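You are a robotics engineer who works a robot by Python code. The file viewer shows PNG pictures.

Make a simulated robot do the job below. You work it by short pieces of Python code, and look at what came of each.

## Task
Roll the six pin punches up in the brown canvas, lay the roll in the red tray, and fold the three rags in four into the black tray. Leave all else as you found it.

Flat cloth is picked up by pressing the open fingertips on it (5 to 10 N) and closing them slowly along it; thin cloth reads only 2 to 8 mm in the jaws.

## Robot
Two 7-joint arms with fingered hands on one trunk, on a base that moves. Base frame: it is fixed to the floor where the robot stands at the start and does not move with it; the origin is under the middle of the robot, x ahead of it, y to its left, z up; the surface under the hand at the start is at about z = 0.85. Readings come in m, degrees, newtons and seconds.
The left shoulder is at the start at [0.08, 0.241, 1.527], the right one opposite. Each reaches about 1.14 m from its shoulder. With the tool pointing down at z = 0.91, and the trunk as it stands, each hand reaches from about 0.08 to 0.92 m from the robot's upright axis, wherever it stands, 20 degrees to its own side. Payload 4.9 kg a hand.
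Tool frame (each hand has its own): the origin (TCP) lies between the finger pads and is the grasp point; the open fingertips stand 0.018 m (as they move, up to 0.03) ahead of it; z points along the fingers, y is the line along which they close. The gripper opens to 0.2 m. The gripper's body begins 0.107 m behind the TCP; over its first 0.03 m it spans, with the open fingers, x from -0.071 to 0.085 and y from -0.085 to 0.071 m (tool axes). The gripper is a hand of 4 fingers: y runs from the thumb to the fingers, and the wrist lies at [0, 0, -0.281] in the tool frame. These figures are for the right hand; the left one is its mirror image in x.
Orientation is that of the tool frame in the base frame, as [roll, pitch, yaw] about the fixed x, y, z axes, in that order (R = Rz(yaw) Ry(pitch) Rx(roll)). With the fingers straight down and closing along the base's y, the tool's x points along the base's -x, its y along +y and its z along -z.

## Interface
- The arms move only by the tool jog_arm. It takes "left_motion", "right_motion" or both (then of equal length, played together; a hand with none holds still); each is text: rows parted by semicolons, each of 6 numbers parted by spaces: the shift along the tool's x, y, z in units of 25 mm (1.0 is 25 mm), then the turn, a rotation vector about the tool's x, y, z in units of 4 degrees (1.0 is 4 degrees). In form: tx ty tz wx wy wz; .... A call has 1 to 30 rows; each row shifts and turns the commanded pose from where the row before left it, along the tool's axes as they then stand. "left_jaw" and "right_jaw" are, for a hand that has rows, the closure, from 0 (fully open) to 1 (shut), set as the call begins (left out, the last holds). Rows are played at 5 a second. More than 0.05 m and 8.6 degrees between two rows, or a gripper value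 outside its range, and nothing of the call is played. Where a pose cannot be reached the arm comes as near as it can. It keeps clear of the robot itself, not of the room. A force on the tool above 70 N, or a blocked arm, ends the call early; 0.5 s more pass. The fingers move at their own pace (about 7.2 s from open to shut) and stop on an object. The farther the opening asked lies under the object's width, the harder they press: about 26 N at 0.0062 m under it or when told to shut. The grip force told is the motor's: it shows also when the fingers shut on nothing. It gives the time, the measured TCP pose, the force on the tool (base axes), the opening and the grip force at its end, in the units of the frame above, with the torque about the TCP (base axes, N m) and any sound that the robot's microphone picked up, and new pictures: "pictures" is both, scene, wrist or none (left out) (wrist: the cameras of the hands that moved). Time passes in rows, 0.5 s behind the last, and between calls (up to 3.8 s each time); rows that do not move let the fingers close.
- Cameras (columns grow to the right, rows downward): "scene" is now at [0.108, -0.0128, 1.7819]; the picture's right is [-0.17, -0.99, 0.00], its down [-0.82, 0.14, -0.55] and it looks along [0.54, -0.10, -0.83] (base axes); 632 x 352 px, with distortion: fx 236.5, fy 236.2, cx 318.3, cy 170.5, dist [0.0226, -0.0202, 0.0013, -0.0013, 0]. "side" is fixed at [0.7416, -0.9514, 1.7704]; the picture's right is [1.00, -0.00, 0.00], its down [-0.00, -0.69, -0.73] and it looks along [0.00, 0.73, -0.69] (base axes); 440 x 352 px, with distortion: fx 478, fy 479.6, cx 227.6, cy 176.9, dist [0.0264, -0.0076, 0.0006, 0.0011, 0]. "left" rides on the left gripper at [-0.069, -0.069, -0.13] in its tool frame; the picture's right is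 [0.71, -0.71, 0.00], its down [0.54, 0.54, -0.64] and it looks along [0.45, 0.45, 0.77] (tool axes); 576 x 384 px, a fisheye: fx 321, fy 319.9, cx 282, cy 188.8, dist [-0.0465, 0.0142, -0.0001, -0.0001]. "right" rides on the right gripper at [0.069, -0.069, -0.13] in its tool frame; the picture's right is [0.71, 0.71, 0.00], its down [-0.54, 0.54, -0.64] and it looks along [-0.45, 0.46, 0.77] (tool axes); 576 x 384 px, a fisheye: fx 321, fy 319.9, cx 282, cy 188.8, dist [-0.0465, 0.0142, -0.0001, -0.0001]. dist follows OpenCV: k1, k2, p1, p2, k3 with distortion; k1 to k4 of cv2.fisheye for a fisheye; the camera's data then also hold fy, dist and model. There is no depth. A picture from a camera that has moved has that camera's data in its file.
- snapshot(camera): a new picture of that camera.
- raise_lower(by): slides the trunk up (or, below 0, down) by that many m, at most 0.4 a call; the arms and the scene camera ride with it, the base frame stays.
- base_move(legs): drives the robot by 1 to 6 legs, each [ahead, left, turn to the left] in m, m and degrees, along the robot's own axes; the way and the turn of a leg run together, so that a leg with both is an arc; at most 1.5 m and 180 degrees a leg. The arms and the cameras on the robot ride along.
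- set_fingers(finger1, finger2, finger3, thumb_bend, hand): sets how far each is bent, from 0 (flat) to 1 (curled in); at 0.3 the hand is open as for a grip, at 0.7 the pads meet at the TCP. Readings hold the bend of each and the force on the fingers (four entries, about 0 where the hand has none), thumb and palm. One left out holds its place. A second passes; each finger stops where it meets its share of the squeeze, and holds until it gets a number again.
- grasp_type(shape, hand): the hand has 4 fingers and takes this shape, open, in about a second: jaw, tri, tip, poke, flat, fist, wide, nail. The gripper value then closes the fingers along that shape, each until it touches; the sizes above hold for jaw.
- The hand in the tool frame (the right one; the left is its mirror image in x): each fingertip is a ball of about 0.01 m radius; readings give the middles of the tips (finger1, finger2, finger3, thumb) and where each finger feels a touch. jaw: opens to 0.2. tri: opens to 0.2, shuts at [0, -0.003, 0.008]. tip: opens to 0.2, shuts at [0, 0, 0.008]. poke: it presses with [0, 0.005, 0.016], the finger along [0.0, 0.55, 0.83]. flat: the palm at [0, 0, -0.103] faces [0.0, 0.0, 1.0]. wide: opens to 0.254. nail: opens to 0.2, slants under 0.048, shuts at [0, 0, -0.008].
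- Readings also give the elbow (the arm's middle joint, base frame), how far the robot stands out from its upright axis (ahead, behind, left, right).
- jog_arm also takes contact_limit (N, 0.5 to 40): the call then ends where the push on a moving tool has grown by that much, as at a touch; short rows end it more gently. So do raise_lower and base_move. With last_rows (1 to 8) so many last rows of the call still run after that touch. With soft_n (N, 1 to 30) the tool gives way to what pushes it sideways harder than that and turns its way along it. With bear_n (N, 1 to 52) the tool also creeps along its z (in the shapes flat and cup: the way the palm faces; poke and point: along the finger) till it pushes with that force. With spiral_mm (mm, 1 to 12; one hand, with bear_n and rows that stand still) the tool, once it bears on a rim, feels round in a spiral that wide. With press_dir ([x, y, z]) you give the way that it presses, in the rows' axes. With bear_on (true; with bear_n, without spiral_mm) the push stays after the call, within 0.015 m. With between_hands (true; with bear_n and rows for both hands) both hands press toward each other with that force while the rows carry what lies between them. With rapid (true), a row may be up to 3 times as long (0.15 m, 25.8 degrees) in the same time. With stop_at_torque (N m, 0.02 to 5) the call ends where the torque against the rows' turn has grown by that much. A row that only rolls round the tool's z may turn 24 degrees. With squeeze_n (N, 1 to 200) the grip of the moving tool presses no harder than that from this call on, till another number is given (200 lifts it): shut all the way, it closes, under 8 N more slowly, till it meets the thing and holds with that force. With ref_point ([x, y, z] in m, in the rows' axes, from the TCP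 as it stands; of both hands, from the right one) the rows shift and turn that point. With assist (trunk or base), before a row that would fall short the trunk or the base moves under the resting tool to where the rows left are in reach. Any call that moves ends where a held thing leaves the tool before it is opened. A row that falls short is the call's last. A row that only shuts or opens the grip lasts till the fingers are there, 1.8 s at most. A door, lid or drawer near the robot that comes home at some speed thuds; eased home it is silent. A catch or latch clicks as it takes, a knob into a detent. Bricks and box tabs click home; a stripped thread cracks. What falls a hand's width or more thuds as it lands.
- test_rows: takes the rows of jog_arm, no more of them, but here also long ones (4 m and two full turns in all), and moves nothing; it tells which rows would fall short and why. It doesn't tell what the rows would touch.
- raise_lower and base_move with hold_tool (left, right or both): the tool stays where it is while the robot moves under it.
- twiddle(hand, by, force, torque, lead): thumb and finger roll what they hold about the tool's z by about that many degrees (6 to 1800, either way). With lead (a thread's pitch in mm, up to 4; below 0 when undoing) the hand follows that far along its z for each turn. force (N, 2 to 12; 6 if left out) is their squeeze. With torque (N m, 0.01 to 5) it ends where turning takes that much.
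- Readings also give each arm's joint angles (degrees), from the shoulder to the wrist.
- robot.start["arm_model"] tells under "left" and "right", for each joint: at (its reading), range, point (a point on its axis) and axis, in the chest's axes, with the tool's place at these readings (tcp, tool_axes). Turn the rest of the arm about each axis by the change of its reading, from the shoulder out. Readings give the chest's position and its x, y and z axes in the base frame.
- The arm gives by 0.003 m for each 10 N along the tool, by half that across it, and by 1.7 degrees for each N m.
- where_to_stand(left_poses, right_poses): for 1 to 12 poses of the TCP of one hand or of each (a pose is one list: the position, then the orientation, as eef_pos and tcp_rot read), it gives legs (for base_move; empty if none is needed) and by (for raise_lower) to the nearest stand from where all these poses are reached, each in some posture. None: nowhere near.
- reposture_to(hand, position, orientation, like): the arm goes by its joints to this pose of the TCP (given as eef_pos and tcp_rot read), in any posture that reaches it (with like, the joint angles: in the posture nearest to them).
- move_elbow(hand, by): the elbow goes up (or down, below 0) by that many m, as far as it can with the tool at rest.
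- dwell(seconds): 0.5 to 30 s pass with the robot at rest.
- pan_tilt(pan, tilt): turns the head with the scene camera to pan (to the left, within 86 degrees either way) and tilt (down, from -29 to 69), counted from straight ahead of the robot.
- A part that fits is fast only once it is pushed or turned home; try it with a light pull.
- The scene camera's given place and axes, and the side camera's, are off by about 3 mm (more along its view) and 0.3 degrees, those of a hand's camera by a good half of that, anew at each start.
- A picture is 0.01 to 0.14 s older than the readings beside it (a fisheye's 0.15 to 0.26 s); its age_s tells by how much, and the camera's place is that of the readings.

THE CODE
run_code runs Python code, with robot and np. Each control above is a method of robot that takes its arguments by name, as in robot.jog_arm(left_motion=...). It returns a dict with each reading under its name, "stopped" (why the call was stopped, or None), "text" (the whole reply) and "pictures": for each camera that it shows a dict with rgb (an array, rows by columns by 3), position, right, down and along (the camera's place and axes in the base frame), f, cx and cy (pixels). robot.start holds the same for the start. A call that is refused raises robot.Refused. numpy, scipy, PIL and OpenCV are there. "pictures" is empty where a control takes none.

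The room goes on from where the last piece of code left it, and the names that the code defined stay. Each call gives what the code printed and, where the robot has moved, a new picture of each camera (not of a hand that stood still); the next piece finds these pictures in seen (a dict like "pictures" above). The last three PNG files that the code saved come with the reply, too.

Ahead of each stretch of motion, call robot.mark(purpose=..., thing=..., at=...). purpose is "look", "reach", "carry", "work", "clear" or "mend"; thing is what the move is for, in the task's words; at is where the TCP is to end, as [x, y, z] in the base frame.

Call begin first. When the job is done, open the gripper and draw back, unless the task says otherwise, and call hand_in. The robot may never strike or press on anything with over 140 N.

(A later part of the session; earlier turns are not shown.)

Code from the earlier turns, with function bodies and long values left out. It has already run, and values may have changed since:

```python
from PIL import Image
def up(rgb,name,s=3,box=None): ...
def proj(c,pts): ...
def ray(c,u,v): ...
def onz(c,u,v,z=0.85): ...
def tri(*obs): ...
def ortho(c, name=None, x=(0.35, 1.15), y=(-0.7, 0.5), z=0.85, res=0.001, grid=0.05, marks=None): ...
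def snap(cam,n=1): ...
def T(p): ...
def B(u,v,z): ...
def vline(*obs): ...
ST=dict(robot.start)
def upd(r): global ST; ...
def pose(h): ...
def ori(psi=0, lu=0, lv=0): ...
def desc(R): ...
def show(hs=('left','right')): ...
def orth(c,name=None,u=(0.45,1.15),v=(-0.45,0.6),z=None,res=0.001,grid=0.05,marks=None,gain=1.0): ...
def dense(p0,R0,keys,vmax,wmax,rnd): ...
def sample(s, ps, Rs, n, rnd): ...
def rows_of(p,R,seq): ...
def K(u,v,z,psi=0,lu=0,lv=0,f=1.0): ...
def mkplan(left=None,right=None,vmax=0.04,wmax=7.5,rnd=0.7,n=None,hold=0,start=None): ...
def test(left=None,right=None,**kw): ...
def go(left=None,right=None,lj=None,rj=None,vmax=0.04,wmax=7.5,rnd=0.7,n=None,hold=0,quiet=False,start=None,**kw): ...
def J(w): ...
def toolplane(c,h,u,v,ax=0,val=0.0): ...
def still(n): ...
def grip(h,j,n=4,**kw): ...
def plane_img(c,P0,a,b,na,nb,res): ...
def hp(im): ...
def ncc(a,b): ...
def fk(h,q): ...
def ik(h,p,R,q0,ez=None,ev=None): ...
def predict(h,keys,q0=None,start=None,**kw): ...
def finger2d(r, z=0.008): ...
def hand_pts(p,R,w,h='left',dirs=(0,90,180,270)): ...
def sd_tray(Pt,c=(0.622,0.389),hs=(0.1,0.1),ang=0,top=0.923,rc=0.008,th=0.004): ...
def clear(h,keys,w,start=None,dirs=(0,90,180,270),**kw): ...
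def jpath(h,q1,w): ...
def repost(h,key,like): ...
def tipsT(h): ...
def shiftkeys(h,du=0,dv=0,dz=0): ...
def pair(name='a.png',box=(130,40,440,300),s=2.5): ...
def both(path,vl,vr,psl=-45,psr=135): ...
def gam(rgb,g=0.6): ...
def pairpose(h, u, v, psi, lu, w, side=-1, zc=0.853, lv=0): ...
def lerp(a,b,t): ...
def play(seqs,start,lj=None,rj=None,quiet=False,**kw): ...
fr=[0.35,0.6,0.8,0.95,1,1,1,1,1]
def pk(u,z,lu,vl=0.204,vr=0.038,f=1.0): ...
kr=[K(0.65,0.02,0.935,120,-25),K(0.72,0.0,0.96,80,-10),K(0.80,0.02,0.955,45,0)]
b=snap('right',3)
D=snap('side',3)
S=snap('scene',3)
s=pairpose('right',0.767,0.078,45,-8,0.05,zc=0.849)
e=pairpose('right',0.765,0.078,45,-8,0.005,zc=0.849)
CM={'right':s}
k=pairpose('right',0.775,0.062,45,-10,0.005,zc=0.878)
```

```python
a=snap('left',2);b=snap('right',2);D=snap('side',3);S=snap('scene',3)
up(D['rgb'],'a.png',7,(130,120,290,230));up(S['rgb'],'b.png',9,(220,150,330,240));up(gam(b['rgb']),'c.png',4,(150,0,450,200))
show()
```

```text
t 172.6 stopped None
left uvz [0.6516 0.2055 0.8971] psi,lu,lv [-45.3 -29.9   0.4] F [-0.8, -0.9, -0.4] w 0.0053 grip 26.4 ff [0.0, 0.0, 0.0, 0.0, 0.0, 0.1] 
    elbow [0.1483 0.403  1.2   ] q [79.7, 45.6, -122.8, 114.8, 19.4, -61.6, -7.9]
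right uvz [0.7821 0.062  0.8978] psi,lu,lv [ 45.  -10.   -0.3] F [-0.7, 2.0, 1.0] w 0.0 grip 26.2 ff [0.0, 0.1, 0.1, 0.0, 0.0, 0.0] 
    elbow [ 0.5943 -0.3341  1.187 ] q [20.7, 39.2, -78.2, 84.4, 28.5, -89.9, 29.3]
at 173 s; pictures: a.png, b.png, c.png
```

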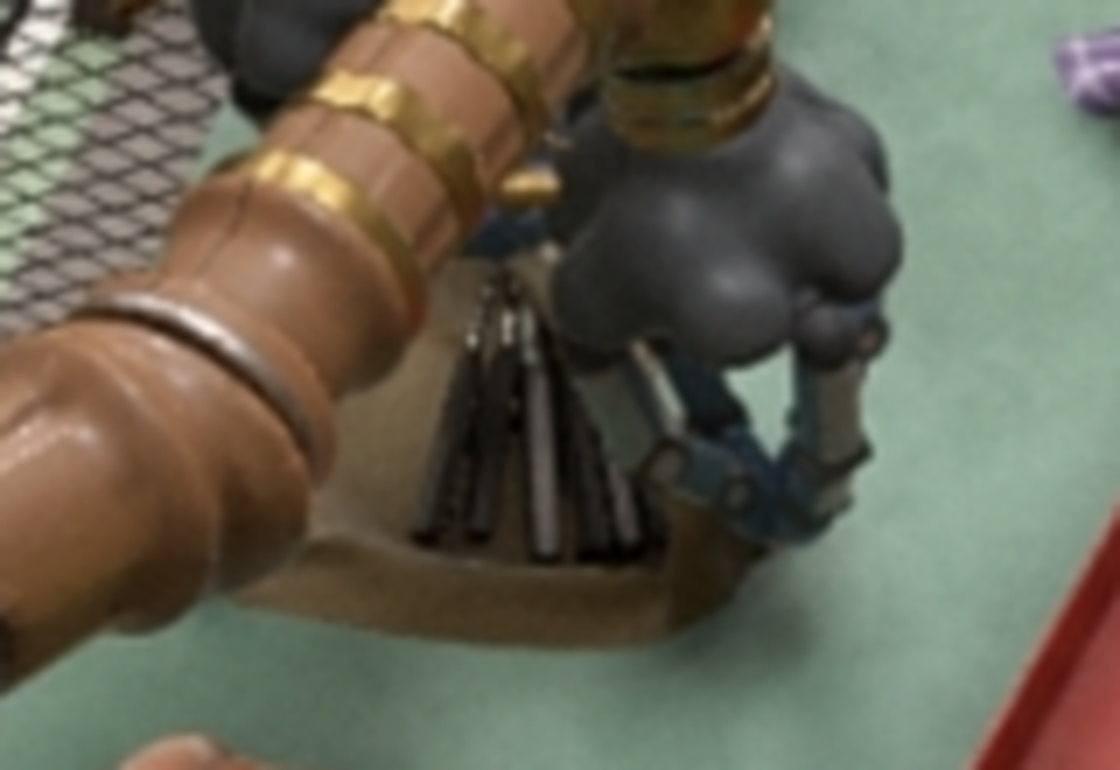

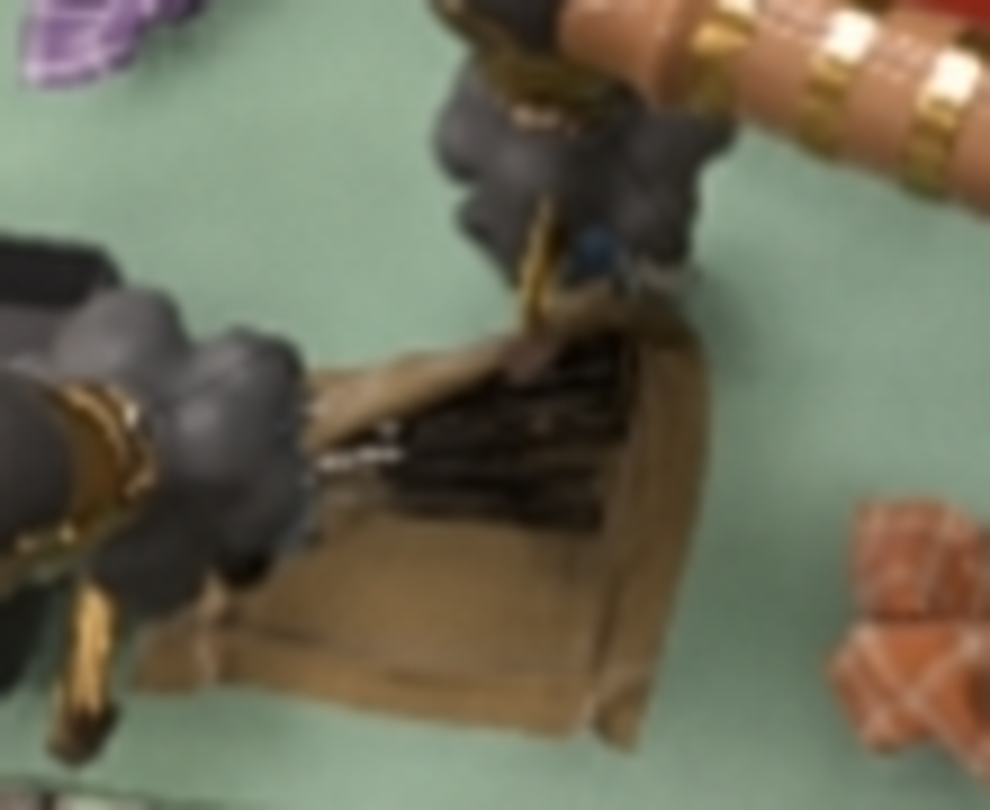

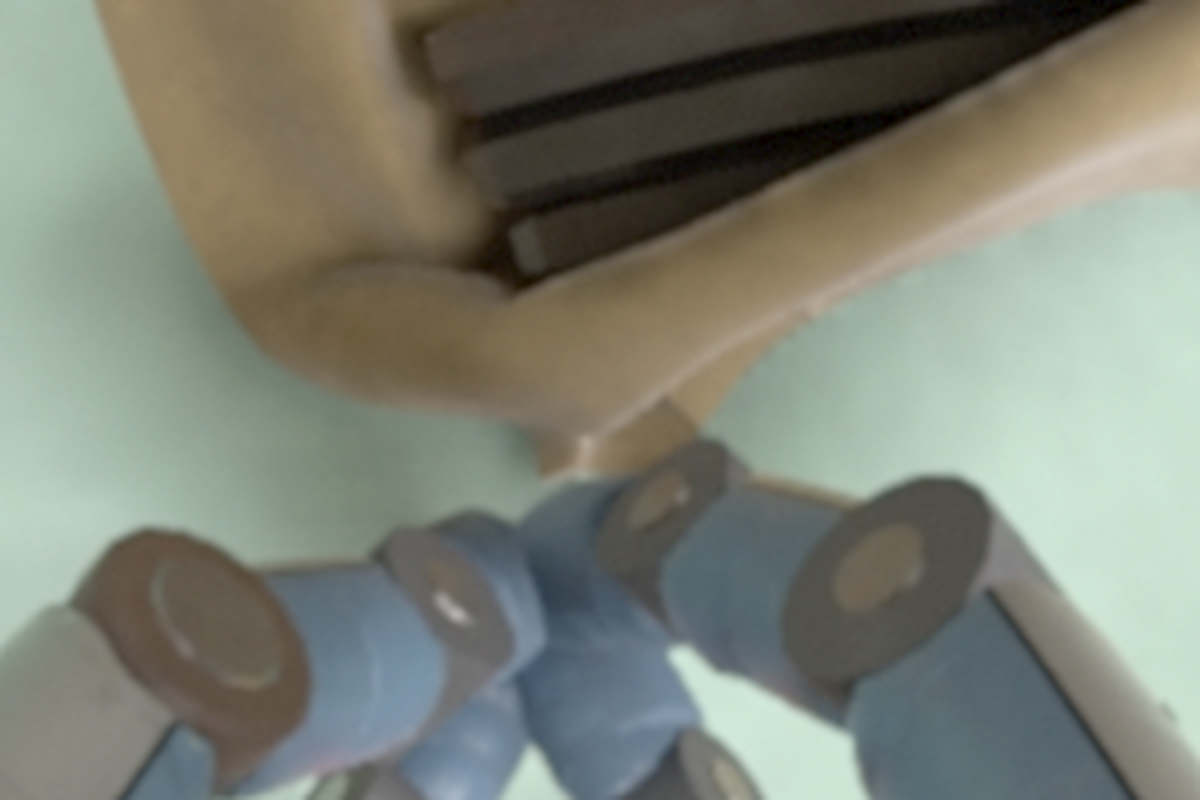

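```python
for z in (0.853,0.862,0.87):
    print(z,'apex',T(onz(b,296,112,z)),'tab',T(onz(b,316,100,z)),'fold',T(onz(b,280,74,z)),T(onz(b,330,62,z)),'far punch end',T(onz(b,281,62,z)))
r=go(right=[K(0.775,0.072,0.895,45,-3)],rj=J(0.042),n=5,rnd=0.3)
b=snap('right',2);up(gam(b['rgb'],0.75),'c.png',4,(130,0,450,240))
orth(b,'a.png',u=(0.70,0.84),v=(0.0,0.16),z=0.858,res=0.0002,grid=0.02,gain=1.3,marks=tipsT('right'))
```

```text
0.853 apex [0.7782 0.0718 0.853 ] tab [0.7692 0.0832 0.853 ] fold [0.7517 0.0623 0.853 ] [0.7434 0.0892 0.853 ] far punch end [0.744  0.0629 0.853 ]
0.862 apex [0.7716 0.0712 0.862 ] tab [0.7631 0.082  0.862 ] fold [0.7466 0.0623 0.862 ] [0.7388 0.0877 0.862 ] far punch end [0.7394 0.0629 0.862 ]
0.87 apex [0.7657 0.0708 0.87  ] tab [0.7577 0.0809 0.87  ] fold [0.7421 0.0623 0.87  ] [0.7347 0.0863 0.87  ] far punch end [0.7353 0.0628 0.87  ]
t 174.6 stopped None
right uvz [0.7751 0.0722 0.8946] psi,lu,lv [44.9 -3.3  0.1] F [-0.4, 1.9, -0.2] w 0.0439 grip 0.1 ff [0.0, 0.0, 0.0, 0.0, 0.0, 0.0] 
    elbow [ 0.6031 -0.3152  1.196 ] q [16.9, 40.6, -74.0, 79.1, 35.5, -90.8, 26.9]
    err right [ 0.0001  0.0002 -0.0004] 0.3 rows 5
    ["right joints allow a turn about the tool's z of: [160.0, -220.0]", 'stops so far: 1']
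at 175 s; pictures: scene, right, side, c.png, a.png
```

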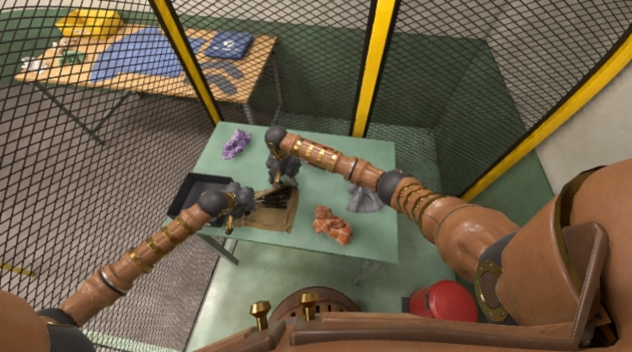

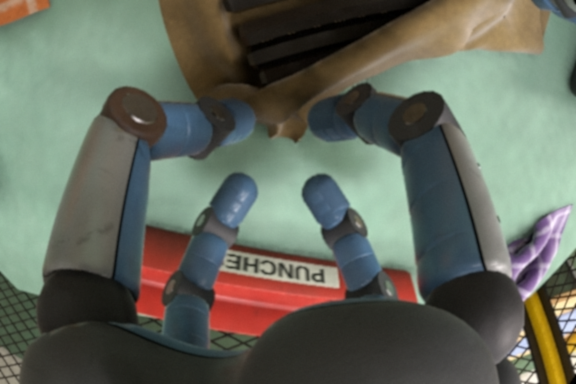

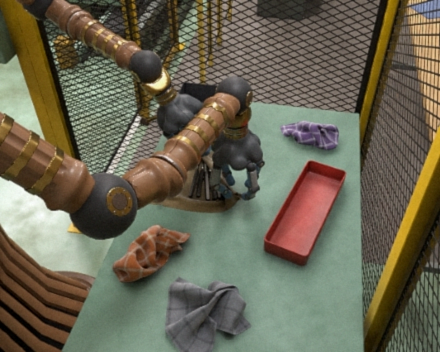

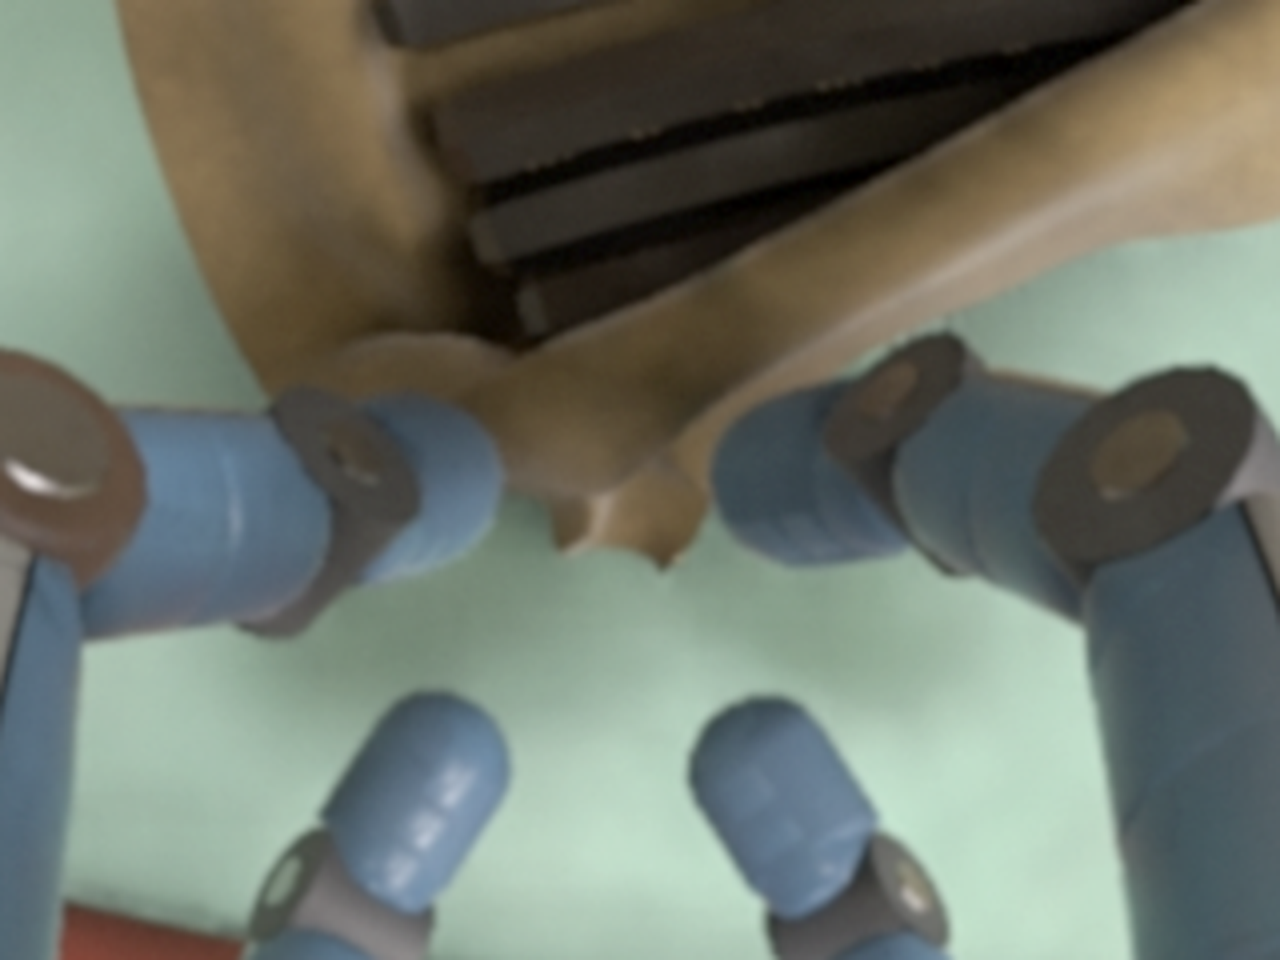

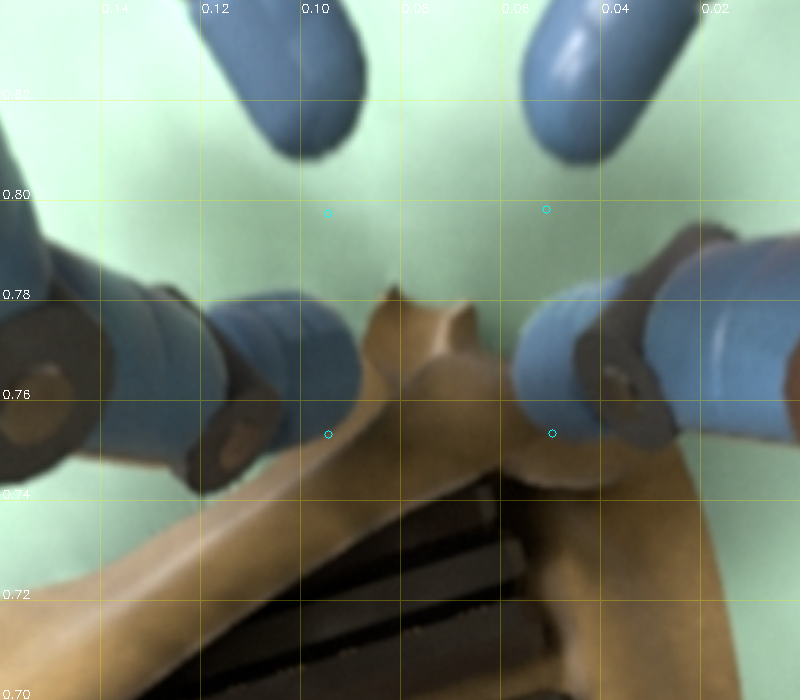

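```python
s=K(0.769,0.074,0.8675,45,-1)[:2]
r=go(right=[K(0.772,0.074,0.878,45,-1),s+(0.5,)],vmax=0.008,rnd=0.3,hold=1)
r=grip('right',1.0,7)
r=go(right=[K(0.775,0.06,0.895,45,-5)],start={'right':s},vmax=0.007,rnd=0.5)
print(ST['right_fingertips'])
b=snap('right');up(gam(b['rgb'],0.75),'c.png',4,(130,0,450,240))
```

```text
t 176.5 stopped None
right uvz [0.7691 0.0736 0.87  ] psi,lu,lv [45.  -0.6  0.2] F [-1.0, -0.3, 7.2] w 0.0413 grip 0.1 ff [0.1, 0.0, 0.0, 0.0, 0.0, 0.0] 
    elbow [ 0.5985 -0.3069  1.194 ] q [15.2, 39.9, -72.8, 74.7, 37.1, -88.7, 25.1]
    err right [ 0.0001 -0.0004  0.0025] 0.42 rows 7
    ["right joints allow a turn about the tool's z of: [160.0, -210.0]", 'stops so far: 1']
t 180.0 stopped None
right uvz [0.77   0.0739 0.8725] psi,lu,lv [45.  -1.   0.1] F [-0.4, 0.3, 12.0] w 0.0 grip 25.9 ff [0.0, 0.0, 0.1, 0.0, 0.0, 0.0] 
    elbow [ 0.5985 -0.3069  1.194 ] q [15.3, 40.0, -72.9, 75.0, 36.8, -88.8, 25.2]
   tips [[0.0135, -0.001, 0.0053], [0.004, 0.0055, 0.0113], [-0.0087, 0.0009, 0.0116], [0.0001, -0.0098, 0.0111]]
t 181.7 stopped None
right uvz [0.7731 0.0616 0.8951] psi,lu,lv [45.1 -4.5 -0.4] F [-2.4, 7.9, -0.1] w 0.0 grip 25.9 ff [0.1, 0.1, 0.0, 0.1, 0.0, 0.0] 
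    elbow [ 0.5975 -0.3295  1.19  ] q [19.8, 39.5, -75.8, 82.2, 33.8, -90.8, 27.1]
    err right [-0.0019  0.0016  0.0001] 0.64 rows 6
    ["right joints allow a turn about the tool's z of: [170.0, -220.0]", 'stops so far: 1']
[[0.0135, -0.001, 0.0053], [0.0034, 0.0064, 0.0119], [-0.0087, 0.0009, 0.0116], [0.0001, -0.0098, 0.0111]]
at 182 s; pictures: scene, right, side, c.png
```

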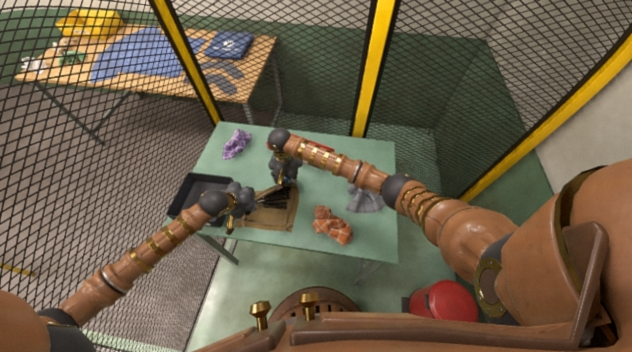

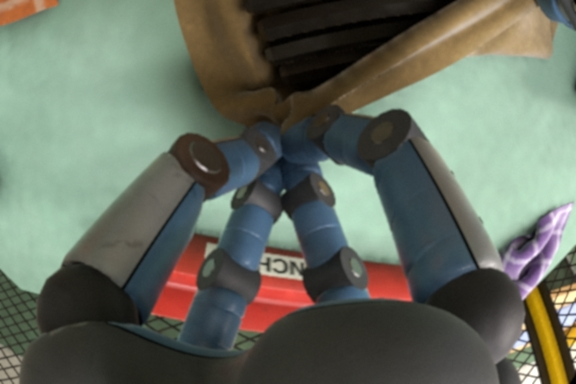

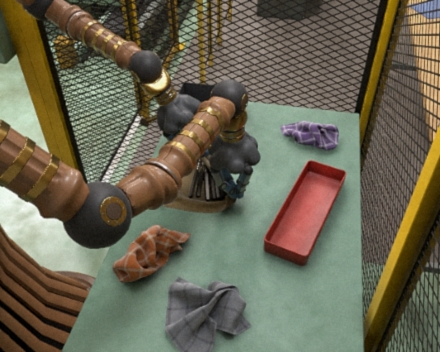

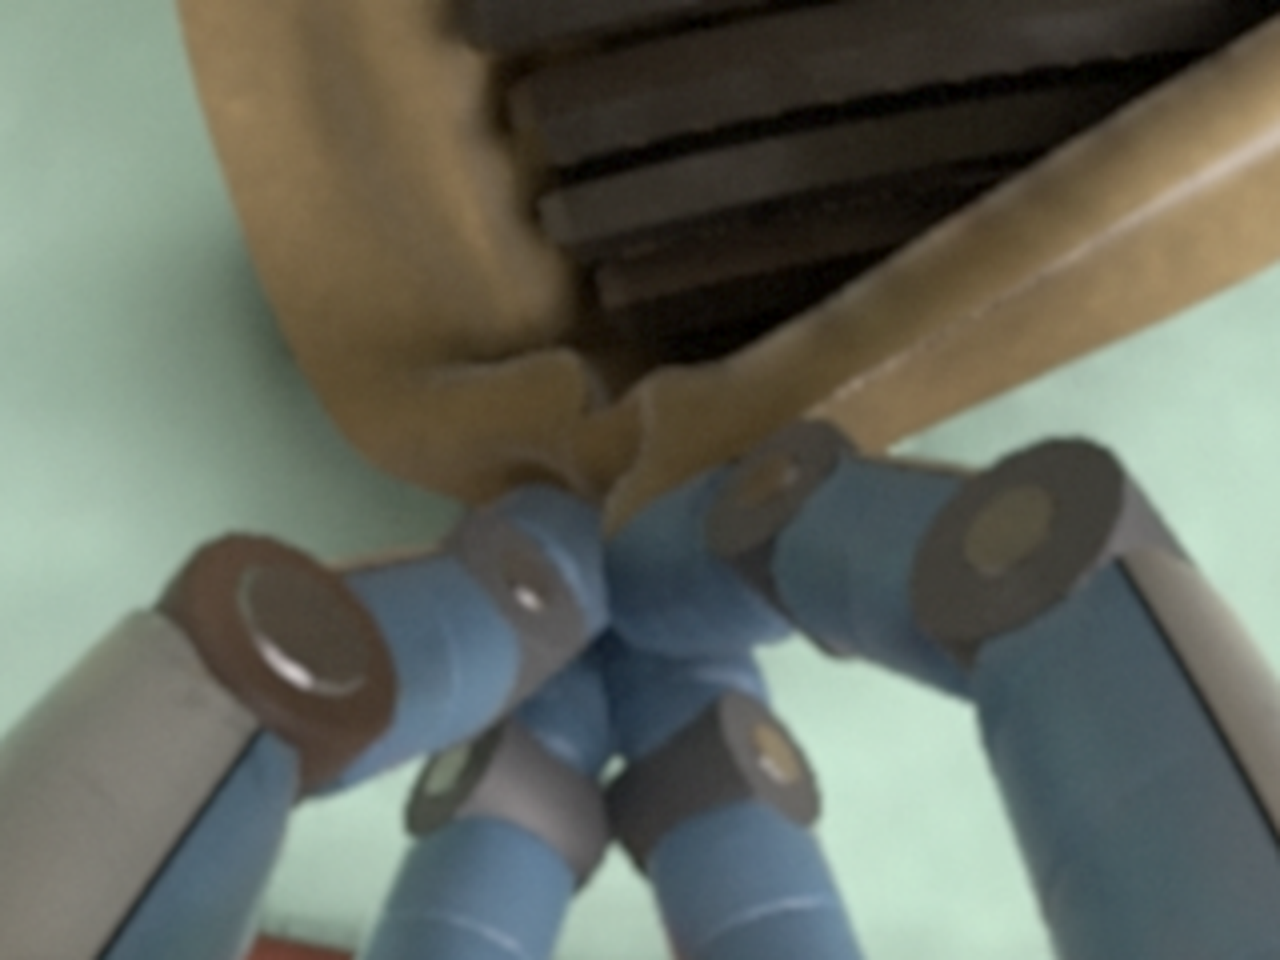

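```python
robot.mark(purpose='work',thing='brown canvas',at=list(B(0.652,0.035,0.895)))
kr=[K(0.745,0.055,0.92,45,-12),K(0.70,0.04,0.925,45,-20),K(0.652,0.033,0.90,45,-27)]
predict('right',kr);test(right=kr)
r=go(right=kr,vmax=0.011,wmax=4,rnd=0.8)
a,b=pair(box=(40,0,540,300),s=1.6)
up(snap('side',3)['rgb'],'b.png',6,(120,110,300,240))
Image.fromarray(np.hstack([orth(c,None,u=(0.5,0.8),v=(-0.05,0.32),z=0.856,res=0.0005,gain=1.3,marks=tipsT('left')+tipsT('right')) for c in (a,b)])).save('c.png')
```

```text
right pred elbow v range -0.3818 -0.3327 end [ 0.5244 -0.3818  1.1394] q [  34.   31. -103.  105.    3.  -97.   45.] maxerr 0.0
6 rows: every row is in reach
right fingertips at the last pose, as now bent (base frame): [[0.643, -0.076, 0.891], [0.657, -0.08, 0.89], [0.659, -0.093, 0.892], [0.646, -0.093, 0.887]]
t 185.1 stopped None
right uvz [0.6538 0.0314 0.8997] psi,lu,lv [ 44.7 -27.1   0.3] F [2.0, 2.7, -0.8] w 0.0 grip 26.0 ff [0.1, 0.0, 0.0, 0.1, 0.0, 0.1] 
    elbow [ 0.5211 -0.384   1.136 ] q [34.8, 29.9, -103.4, 105.7, 1.8, -97.6, 44.3]
    err right [ 0.0018 -0.0016 -0.0003] 0.35 rows 15
    ["right joints allow a turn about the tool's z of: [180.0, -280.0]", 'stops so far: 1']
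at 185 s; pictures: scene, right, side, a.png, b.png, c.png
```

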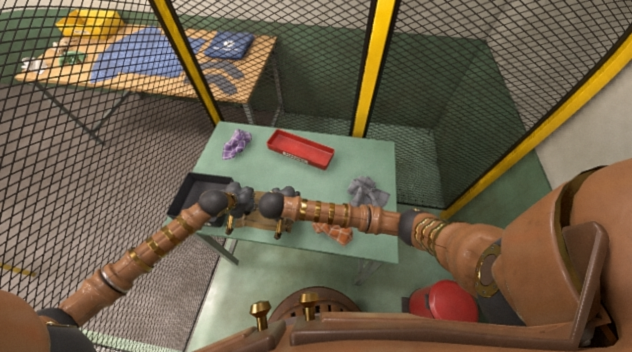

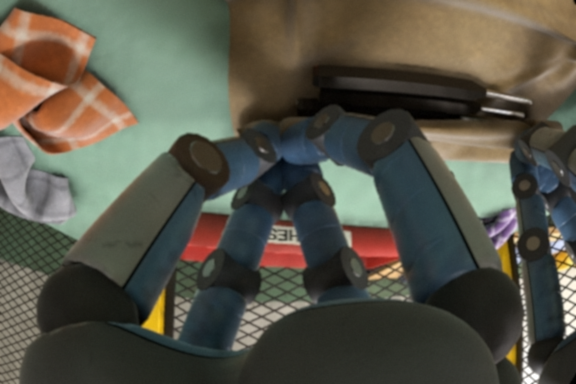

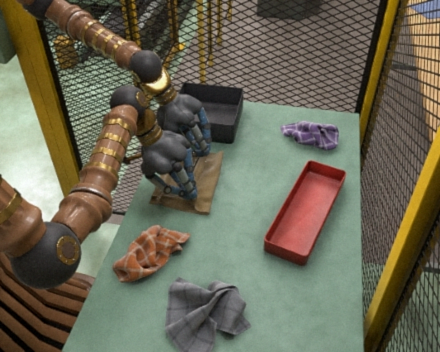

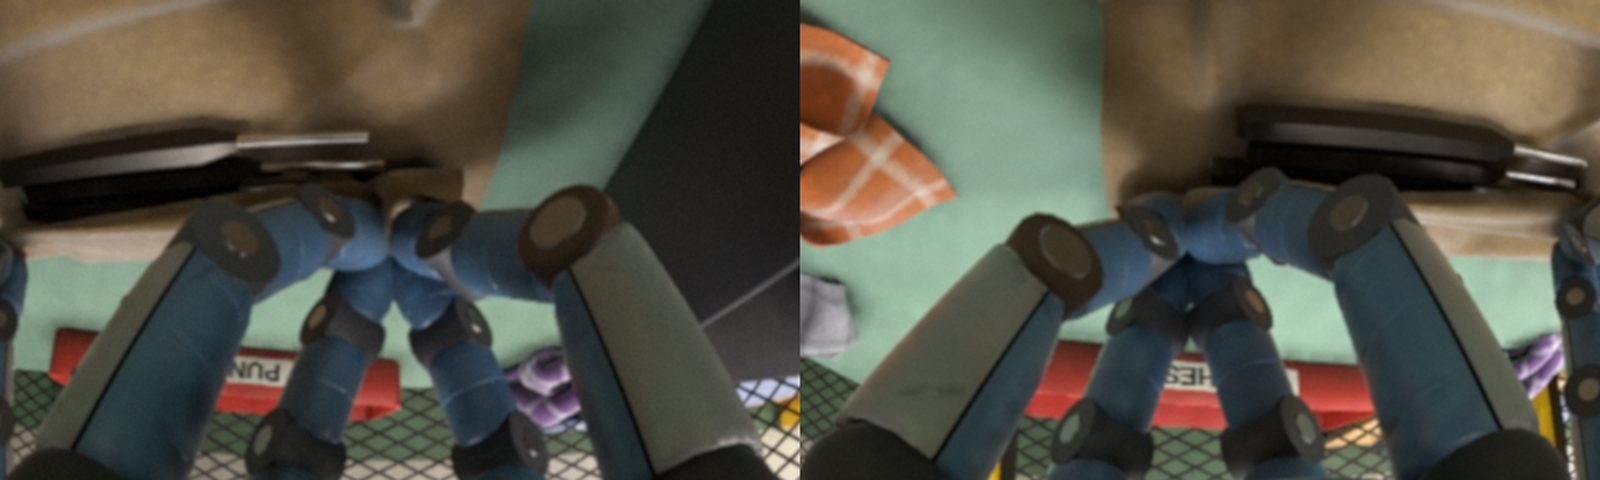

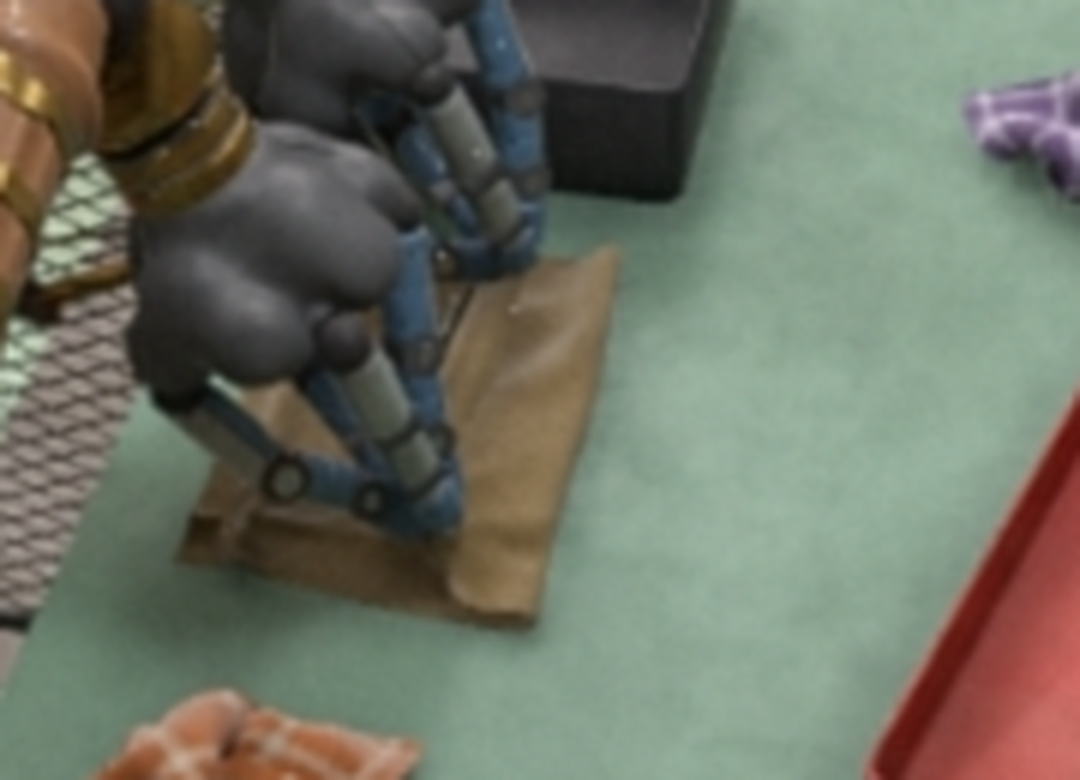

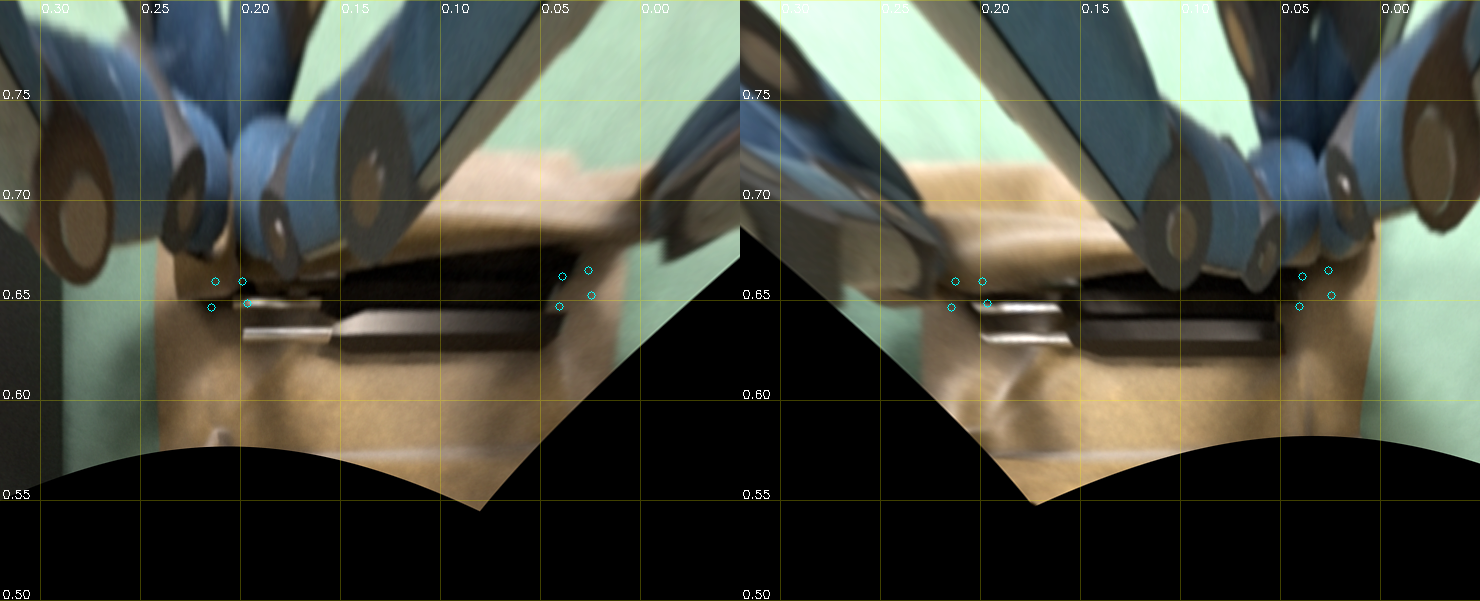

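```python
a=snap('left',4);b=snap('right',4);D=snap('side',8)
up(gam(D['rgb'],0.8),'a.png',12,(140,135,240,225))
up(gam(a['rgb'],0.6),'b.png',4,(0,50,400,220));up(gam(b['rgb'],0.6),'c.png',4.4,(210,30,576,200))
print('bight corners',T(onz(D,120+532/6,110+622/6,0.858)),T(onz(D,120+614/6,110+248/6,0.865)),'near right corner',T(onz(D,120+178/6,110+560/6,0.853)))
```

```text
bight corners [0.7064 0.0025 0.858 ] [0.6973 0.2424 0.865 ] near right corner [0.5447 0.0154 0.853 ]
at 185 s; pictures: a.png, b.png, c.png
```

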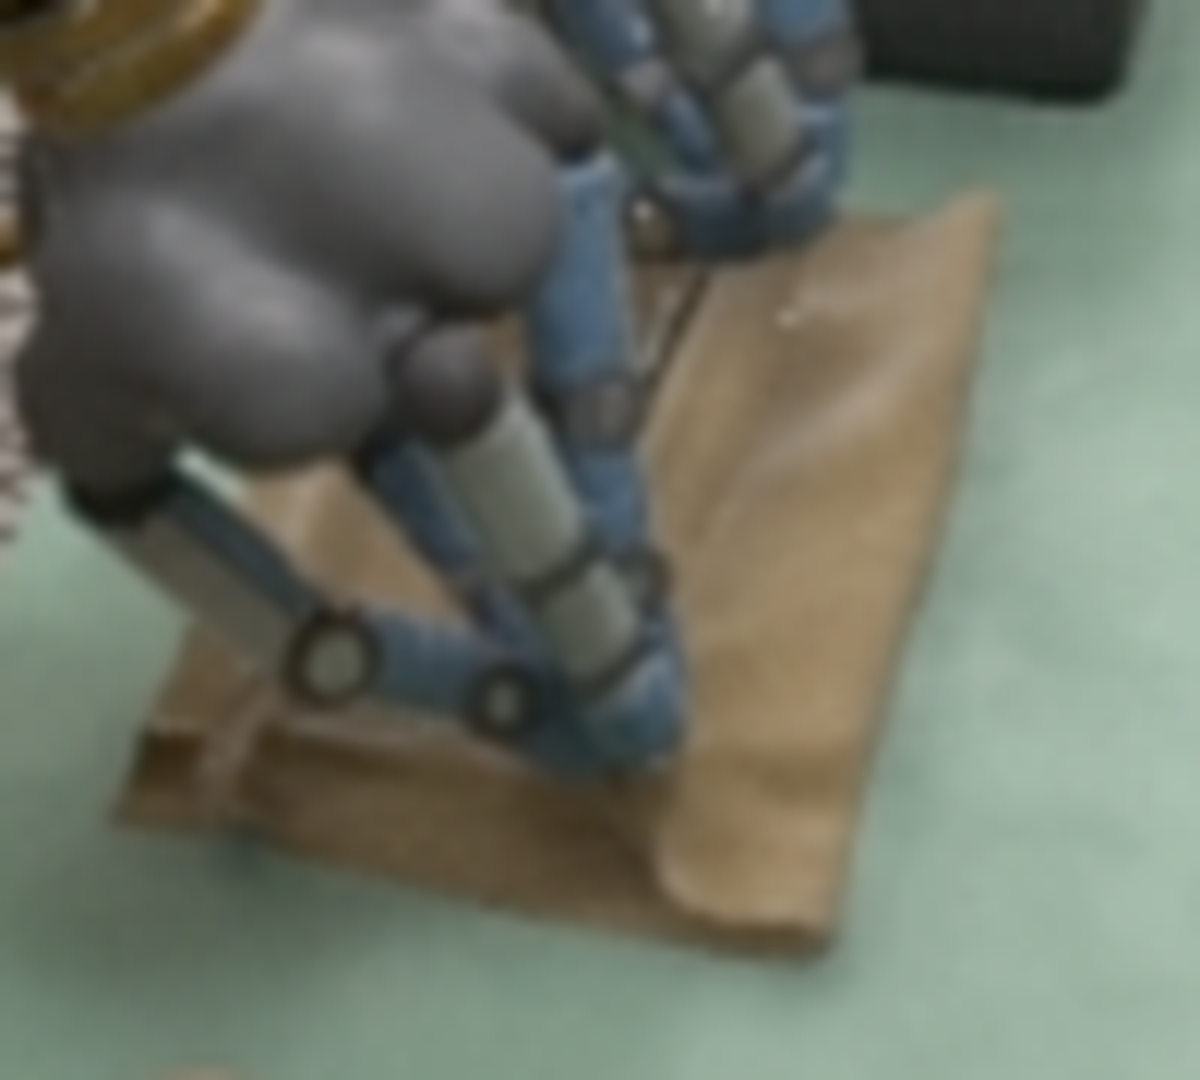

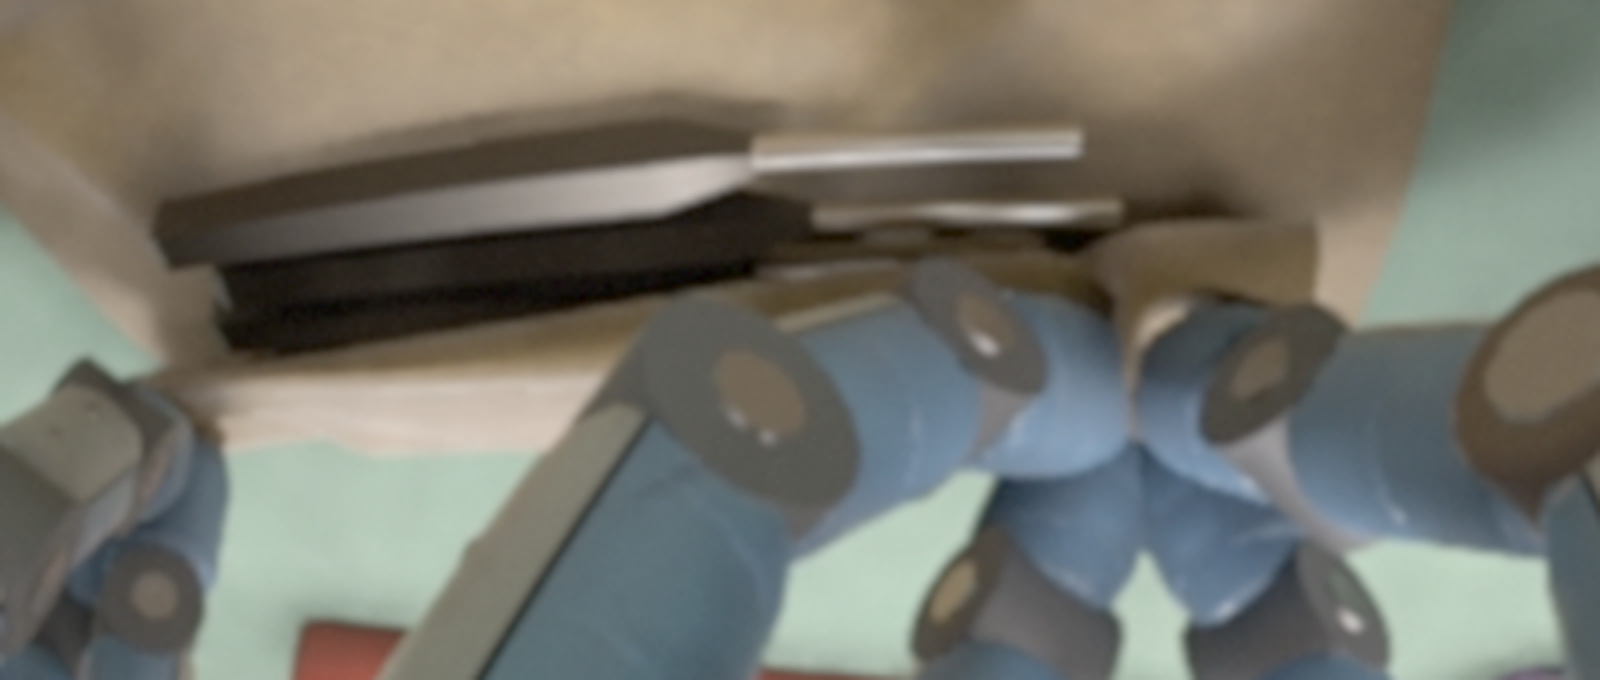

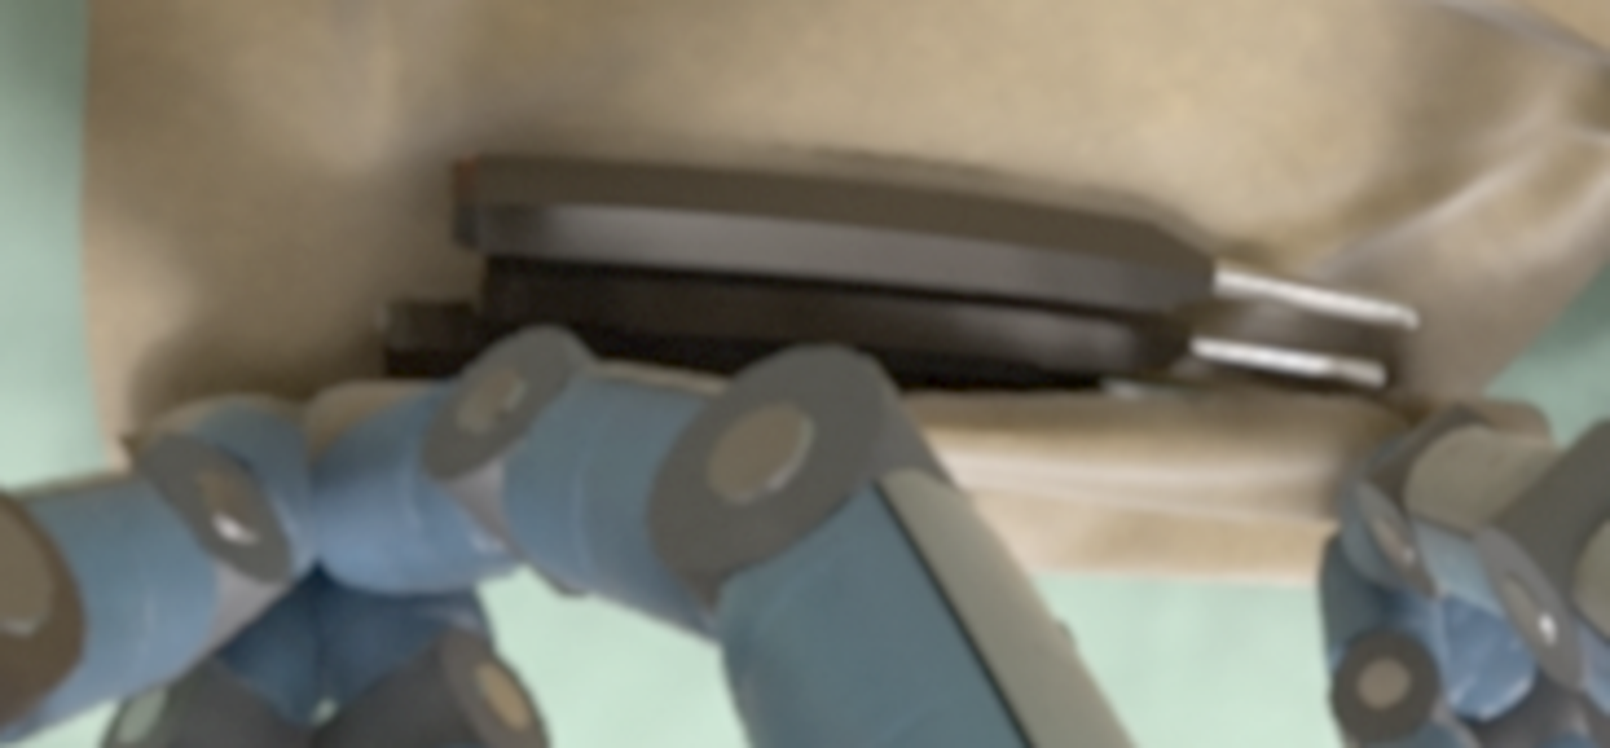

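```python
def pk2(u,z,lu,vl=0.208,vr=0.028,f=1.0,dur=0.002):
    return pairpose('left',u,vl,-45,lu,0.005,zc=z-0.01)+(f,),pairpose('right',u+dur,vr,45,lu,0.005,zc=z-0.01)+(f,)
ks=[pk2(0.615,0.884,-24),pk2(0.596,0.876,-20)]
kl=[k[0] for k in ks];kr=[k[1] for k in ks]
clear('left',kl,0.005);predict('left',kl);predict('right',kr);test(left=kl,right=kr)
r=go(left=kl,right=kr,vmax=0.007,wmax=3,rnd=0.7)
a,b=pair(box=(40,0,540,300),s=1.6)
up(gam(snap('side',4)['rgb'],0.8),'b.png',9,(125,125,245,230))
Image.fromarray(np.hstack([orth(c,None,u=(0.5,0.8),v=(-0.05,0.32),z=0.856,res=0.0005,gain=1.3,marks=tipsT('left')+tipsT('right')) for c in (a,b)])).save('c.png')
```

```text
left clearance mm black,red,table,lfence,bfence [ 26.  257.7  14.5 297.1 458.2] at rows [3 0 3 3 0]
left pred elbow v range 0.4061 0.4162 end [0.1518 0.4162 1.2105] q [  78.   48. -123.  116.   27.  -70.   -8.] maxerr 0.0
right pred elbow v range -0.3862 -0.3832 end [ 0.4999 -0.3862  1.1271] q [  37.   27. -105.  107.    7.  -98.   44.] maxerr 0.0
4 rows: every row is in reach
left fingertips at the last pose, as now bent (base frame): [[0.622, 0.09, 0.876], [0.635, 0.091, 0.877], [0.637, 0.104, 0.878], [0.624, 0.108, 0.878]]
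right fingertips at the last pose, as now bent (base frame): [[0.592, -0.071, 0.878], [0.606, -0.075, 0.876], [0.608, -0.088, 0.878], [0.595, -0.088, 0.874]]
t 187.5 stopped None
left uvz [0.6011 0.2064 0.8865] psi,lu,lv [-45.1 -20.1   0.3] F [0.2, -6.5, 0.5] w 0.005 grip 25.9 ff [0.0, 0.0, 0.1, 0.0, 0.1, 0.1] 
    elbow [0.1499 0.4165 1.213 ] q [79.0, 48.1, -123.5, 116.6, 26.6, -69.4, -8.0]
right uvz [0.6039 0.0288 0.887 ] psi,lu,lv [ 45.  -20.3  -0.1] F [1.2, 5.0, 0.0] w 0.0 grip 26.0 ff [0.1, 0.0, 0.0, 0.1, 0.0, 0.1] 
    elbow [ 0.4994 -0.388   1.125 ] q [37.6, 26.9, -105.3, 107.5, 5.6, -98.8, 43.7]
    err left [-0.0005 -0.0016 -0.    ] 0.31 rows 10
    err right [0.0003 0.0008 0.0005] 0.28 rows 10
    ["left joints allow a turn about the tool's z of: [220.0, -210.0]", "right joints allow a turn about the tool's z of: [150.0, -280.0]", 'stops so far: 1']
at 188 s; pictures: scene, right, left, side, a.png, b.png, c.png
```

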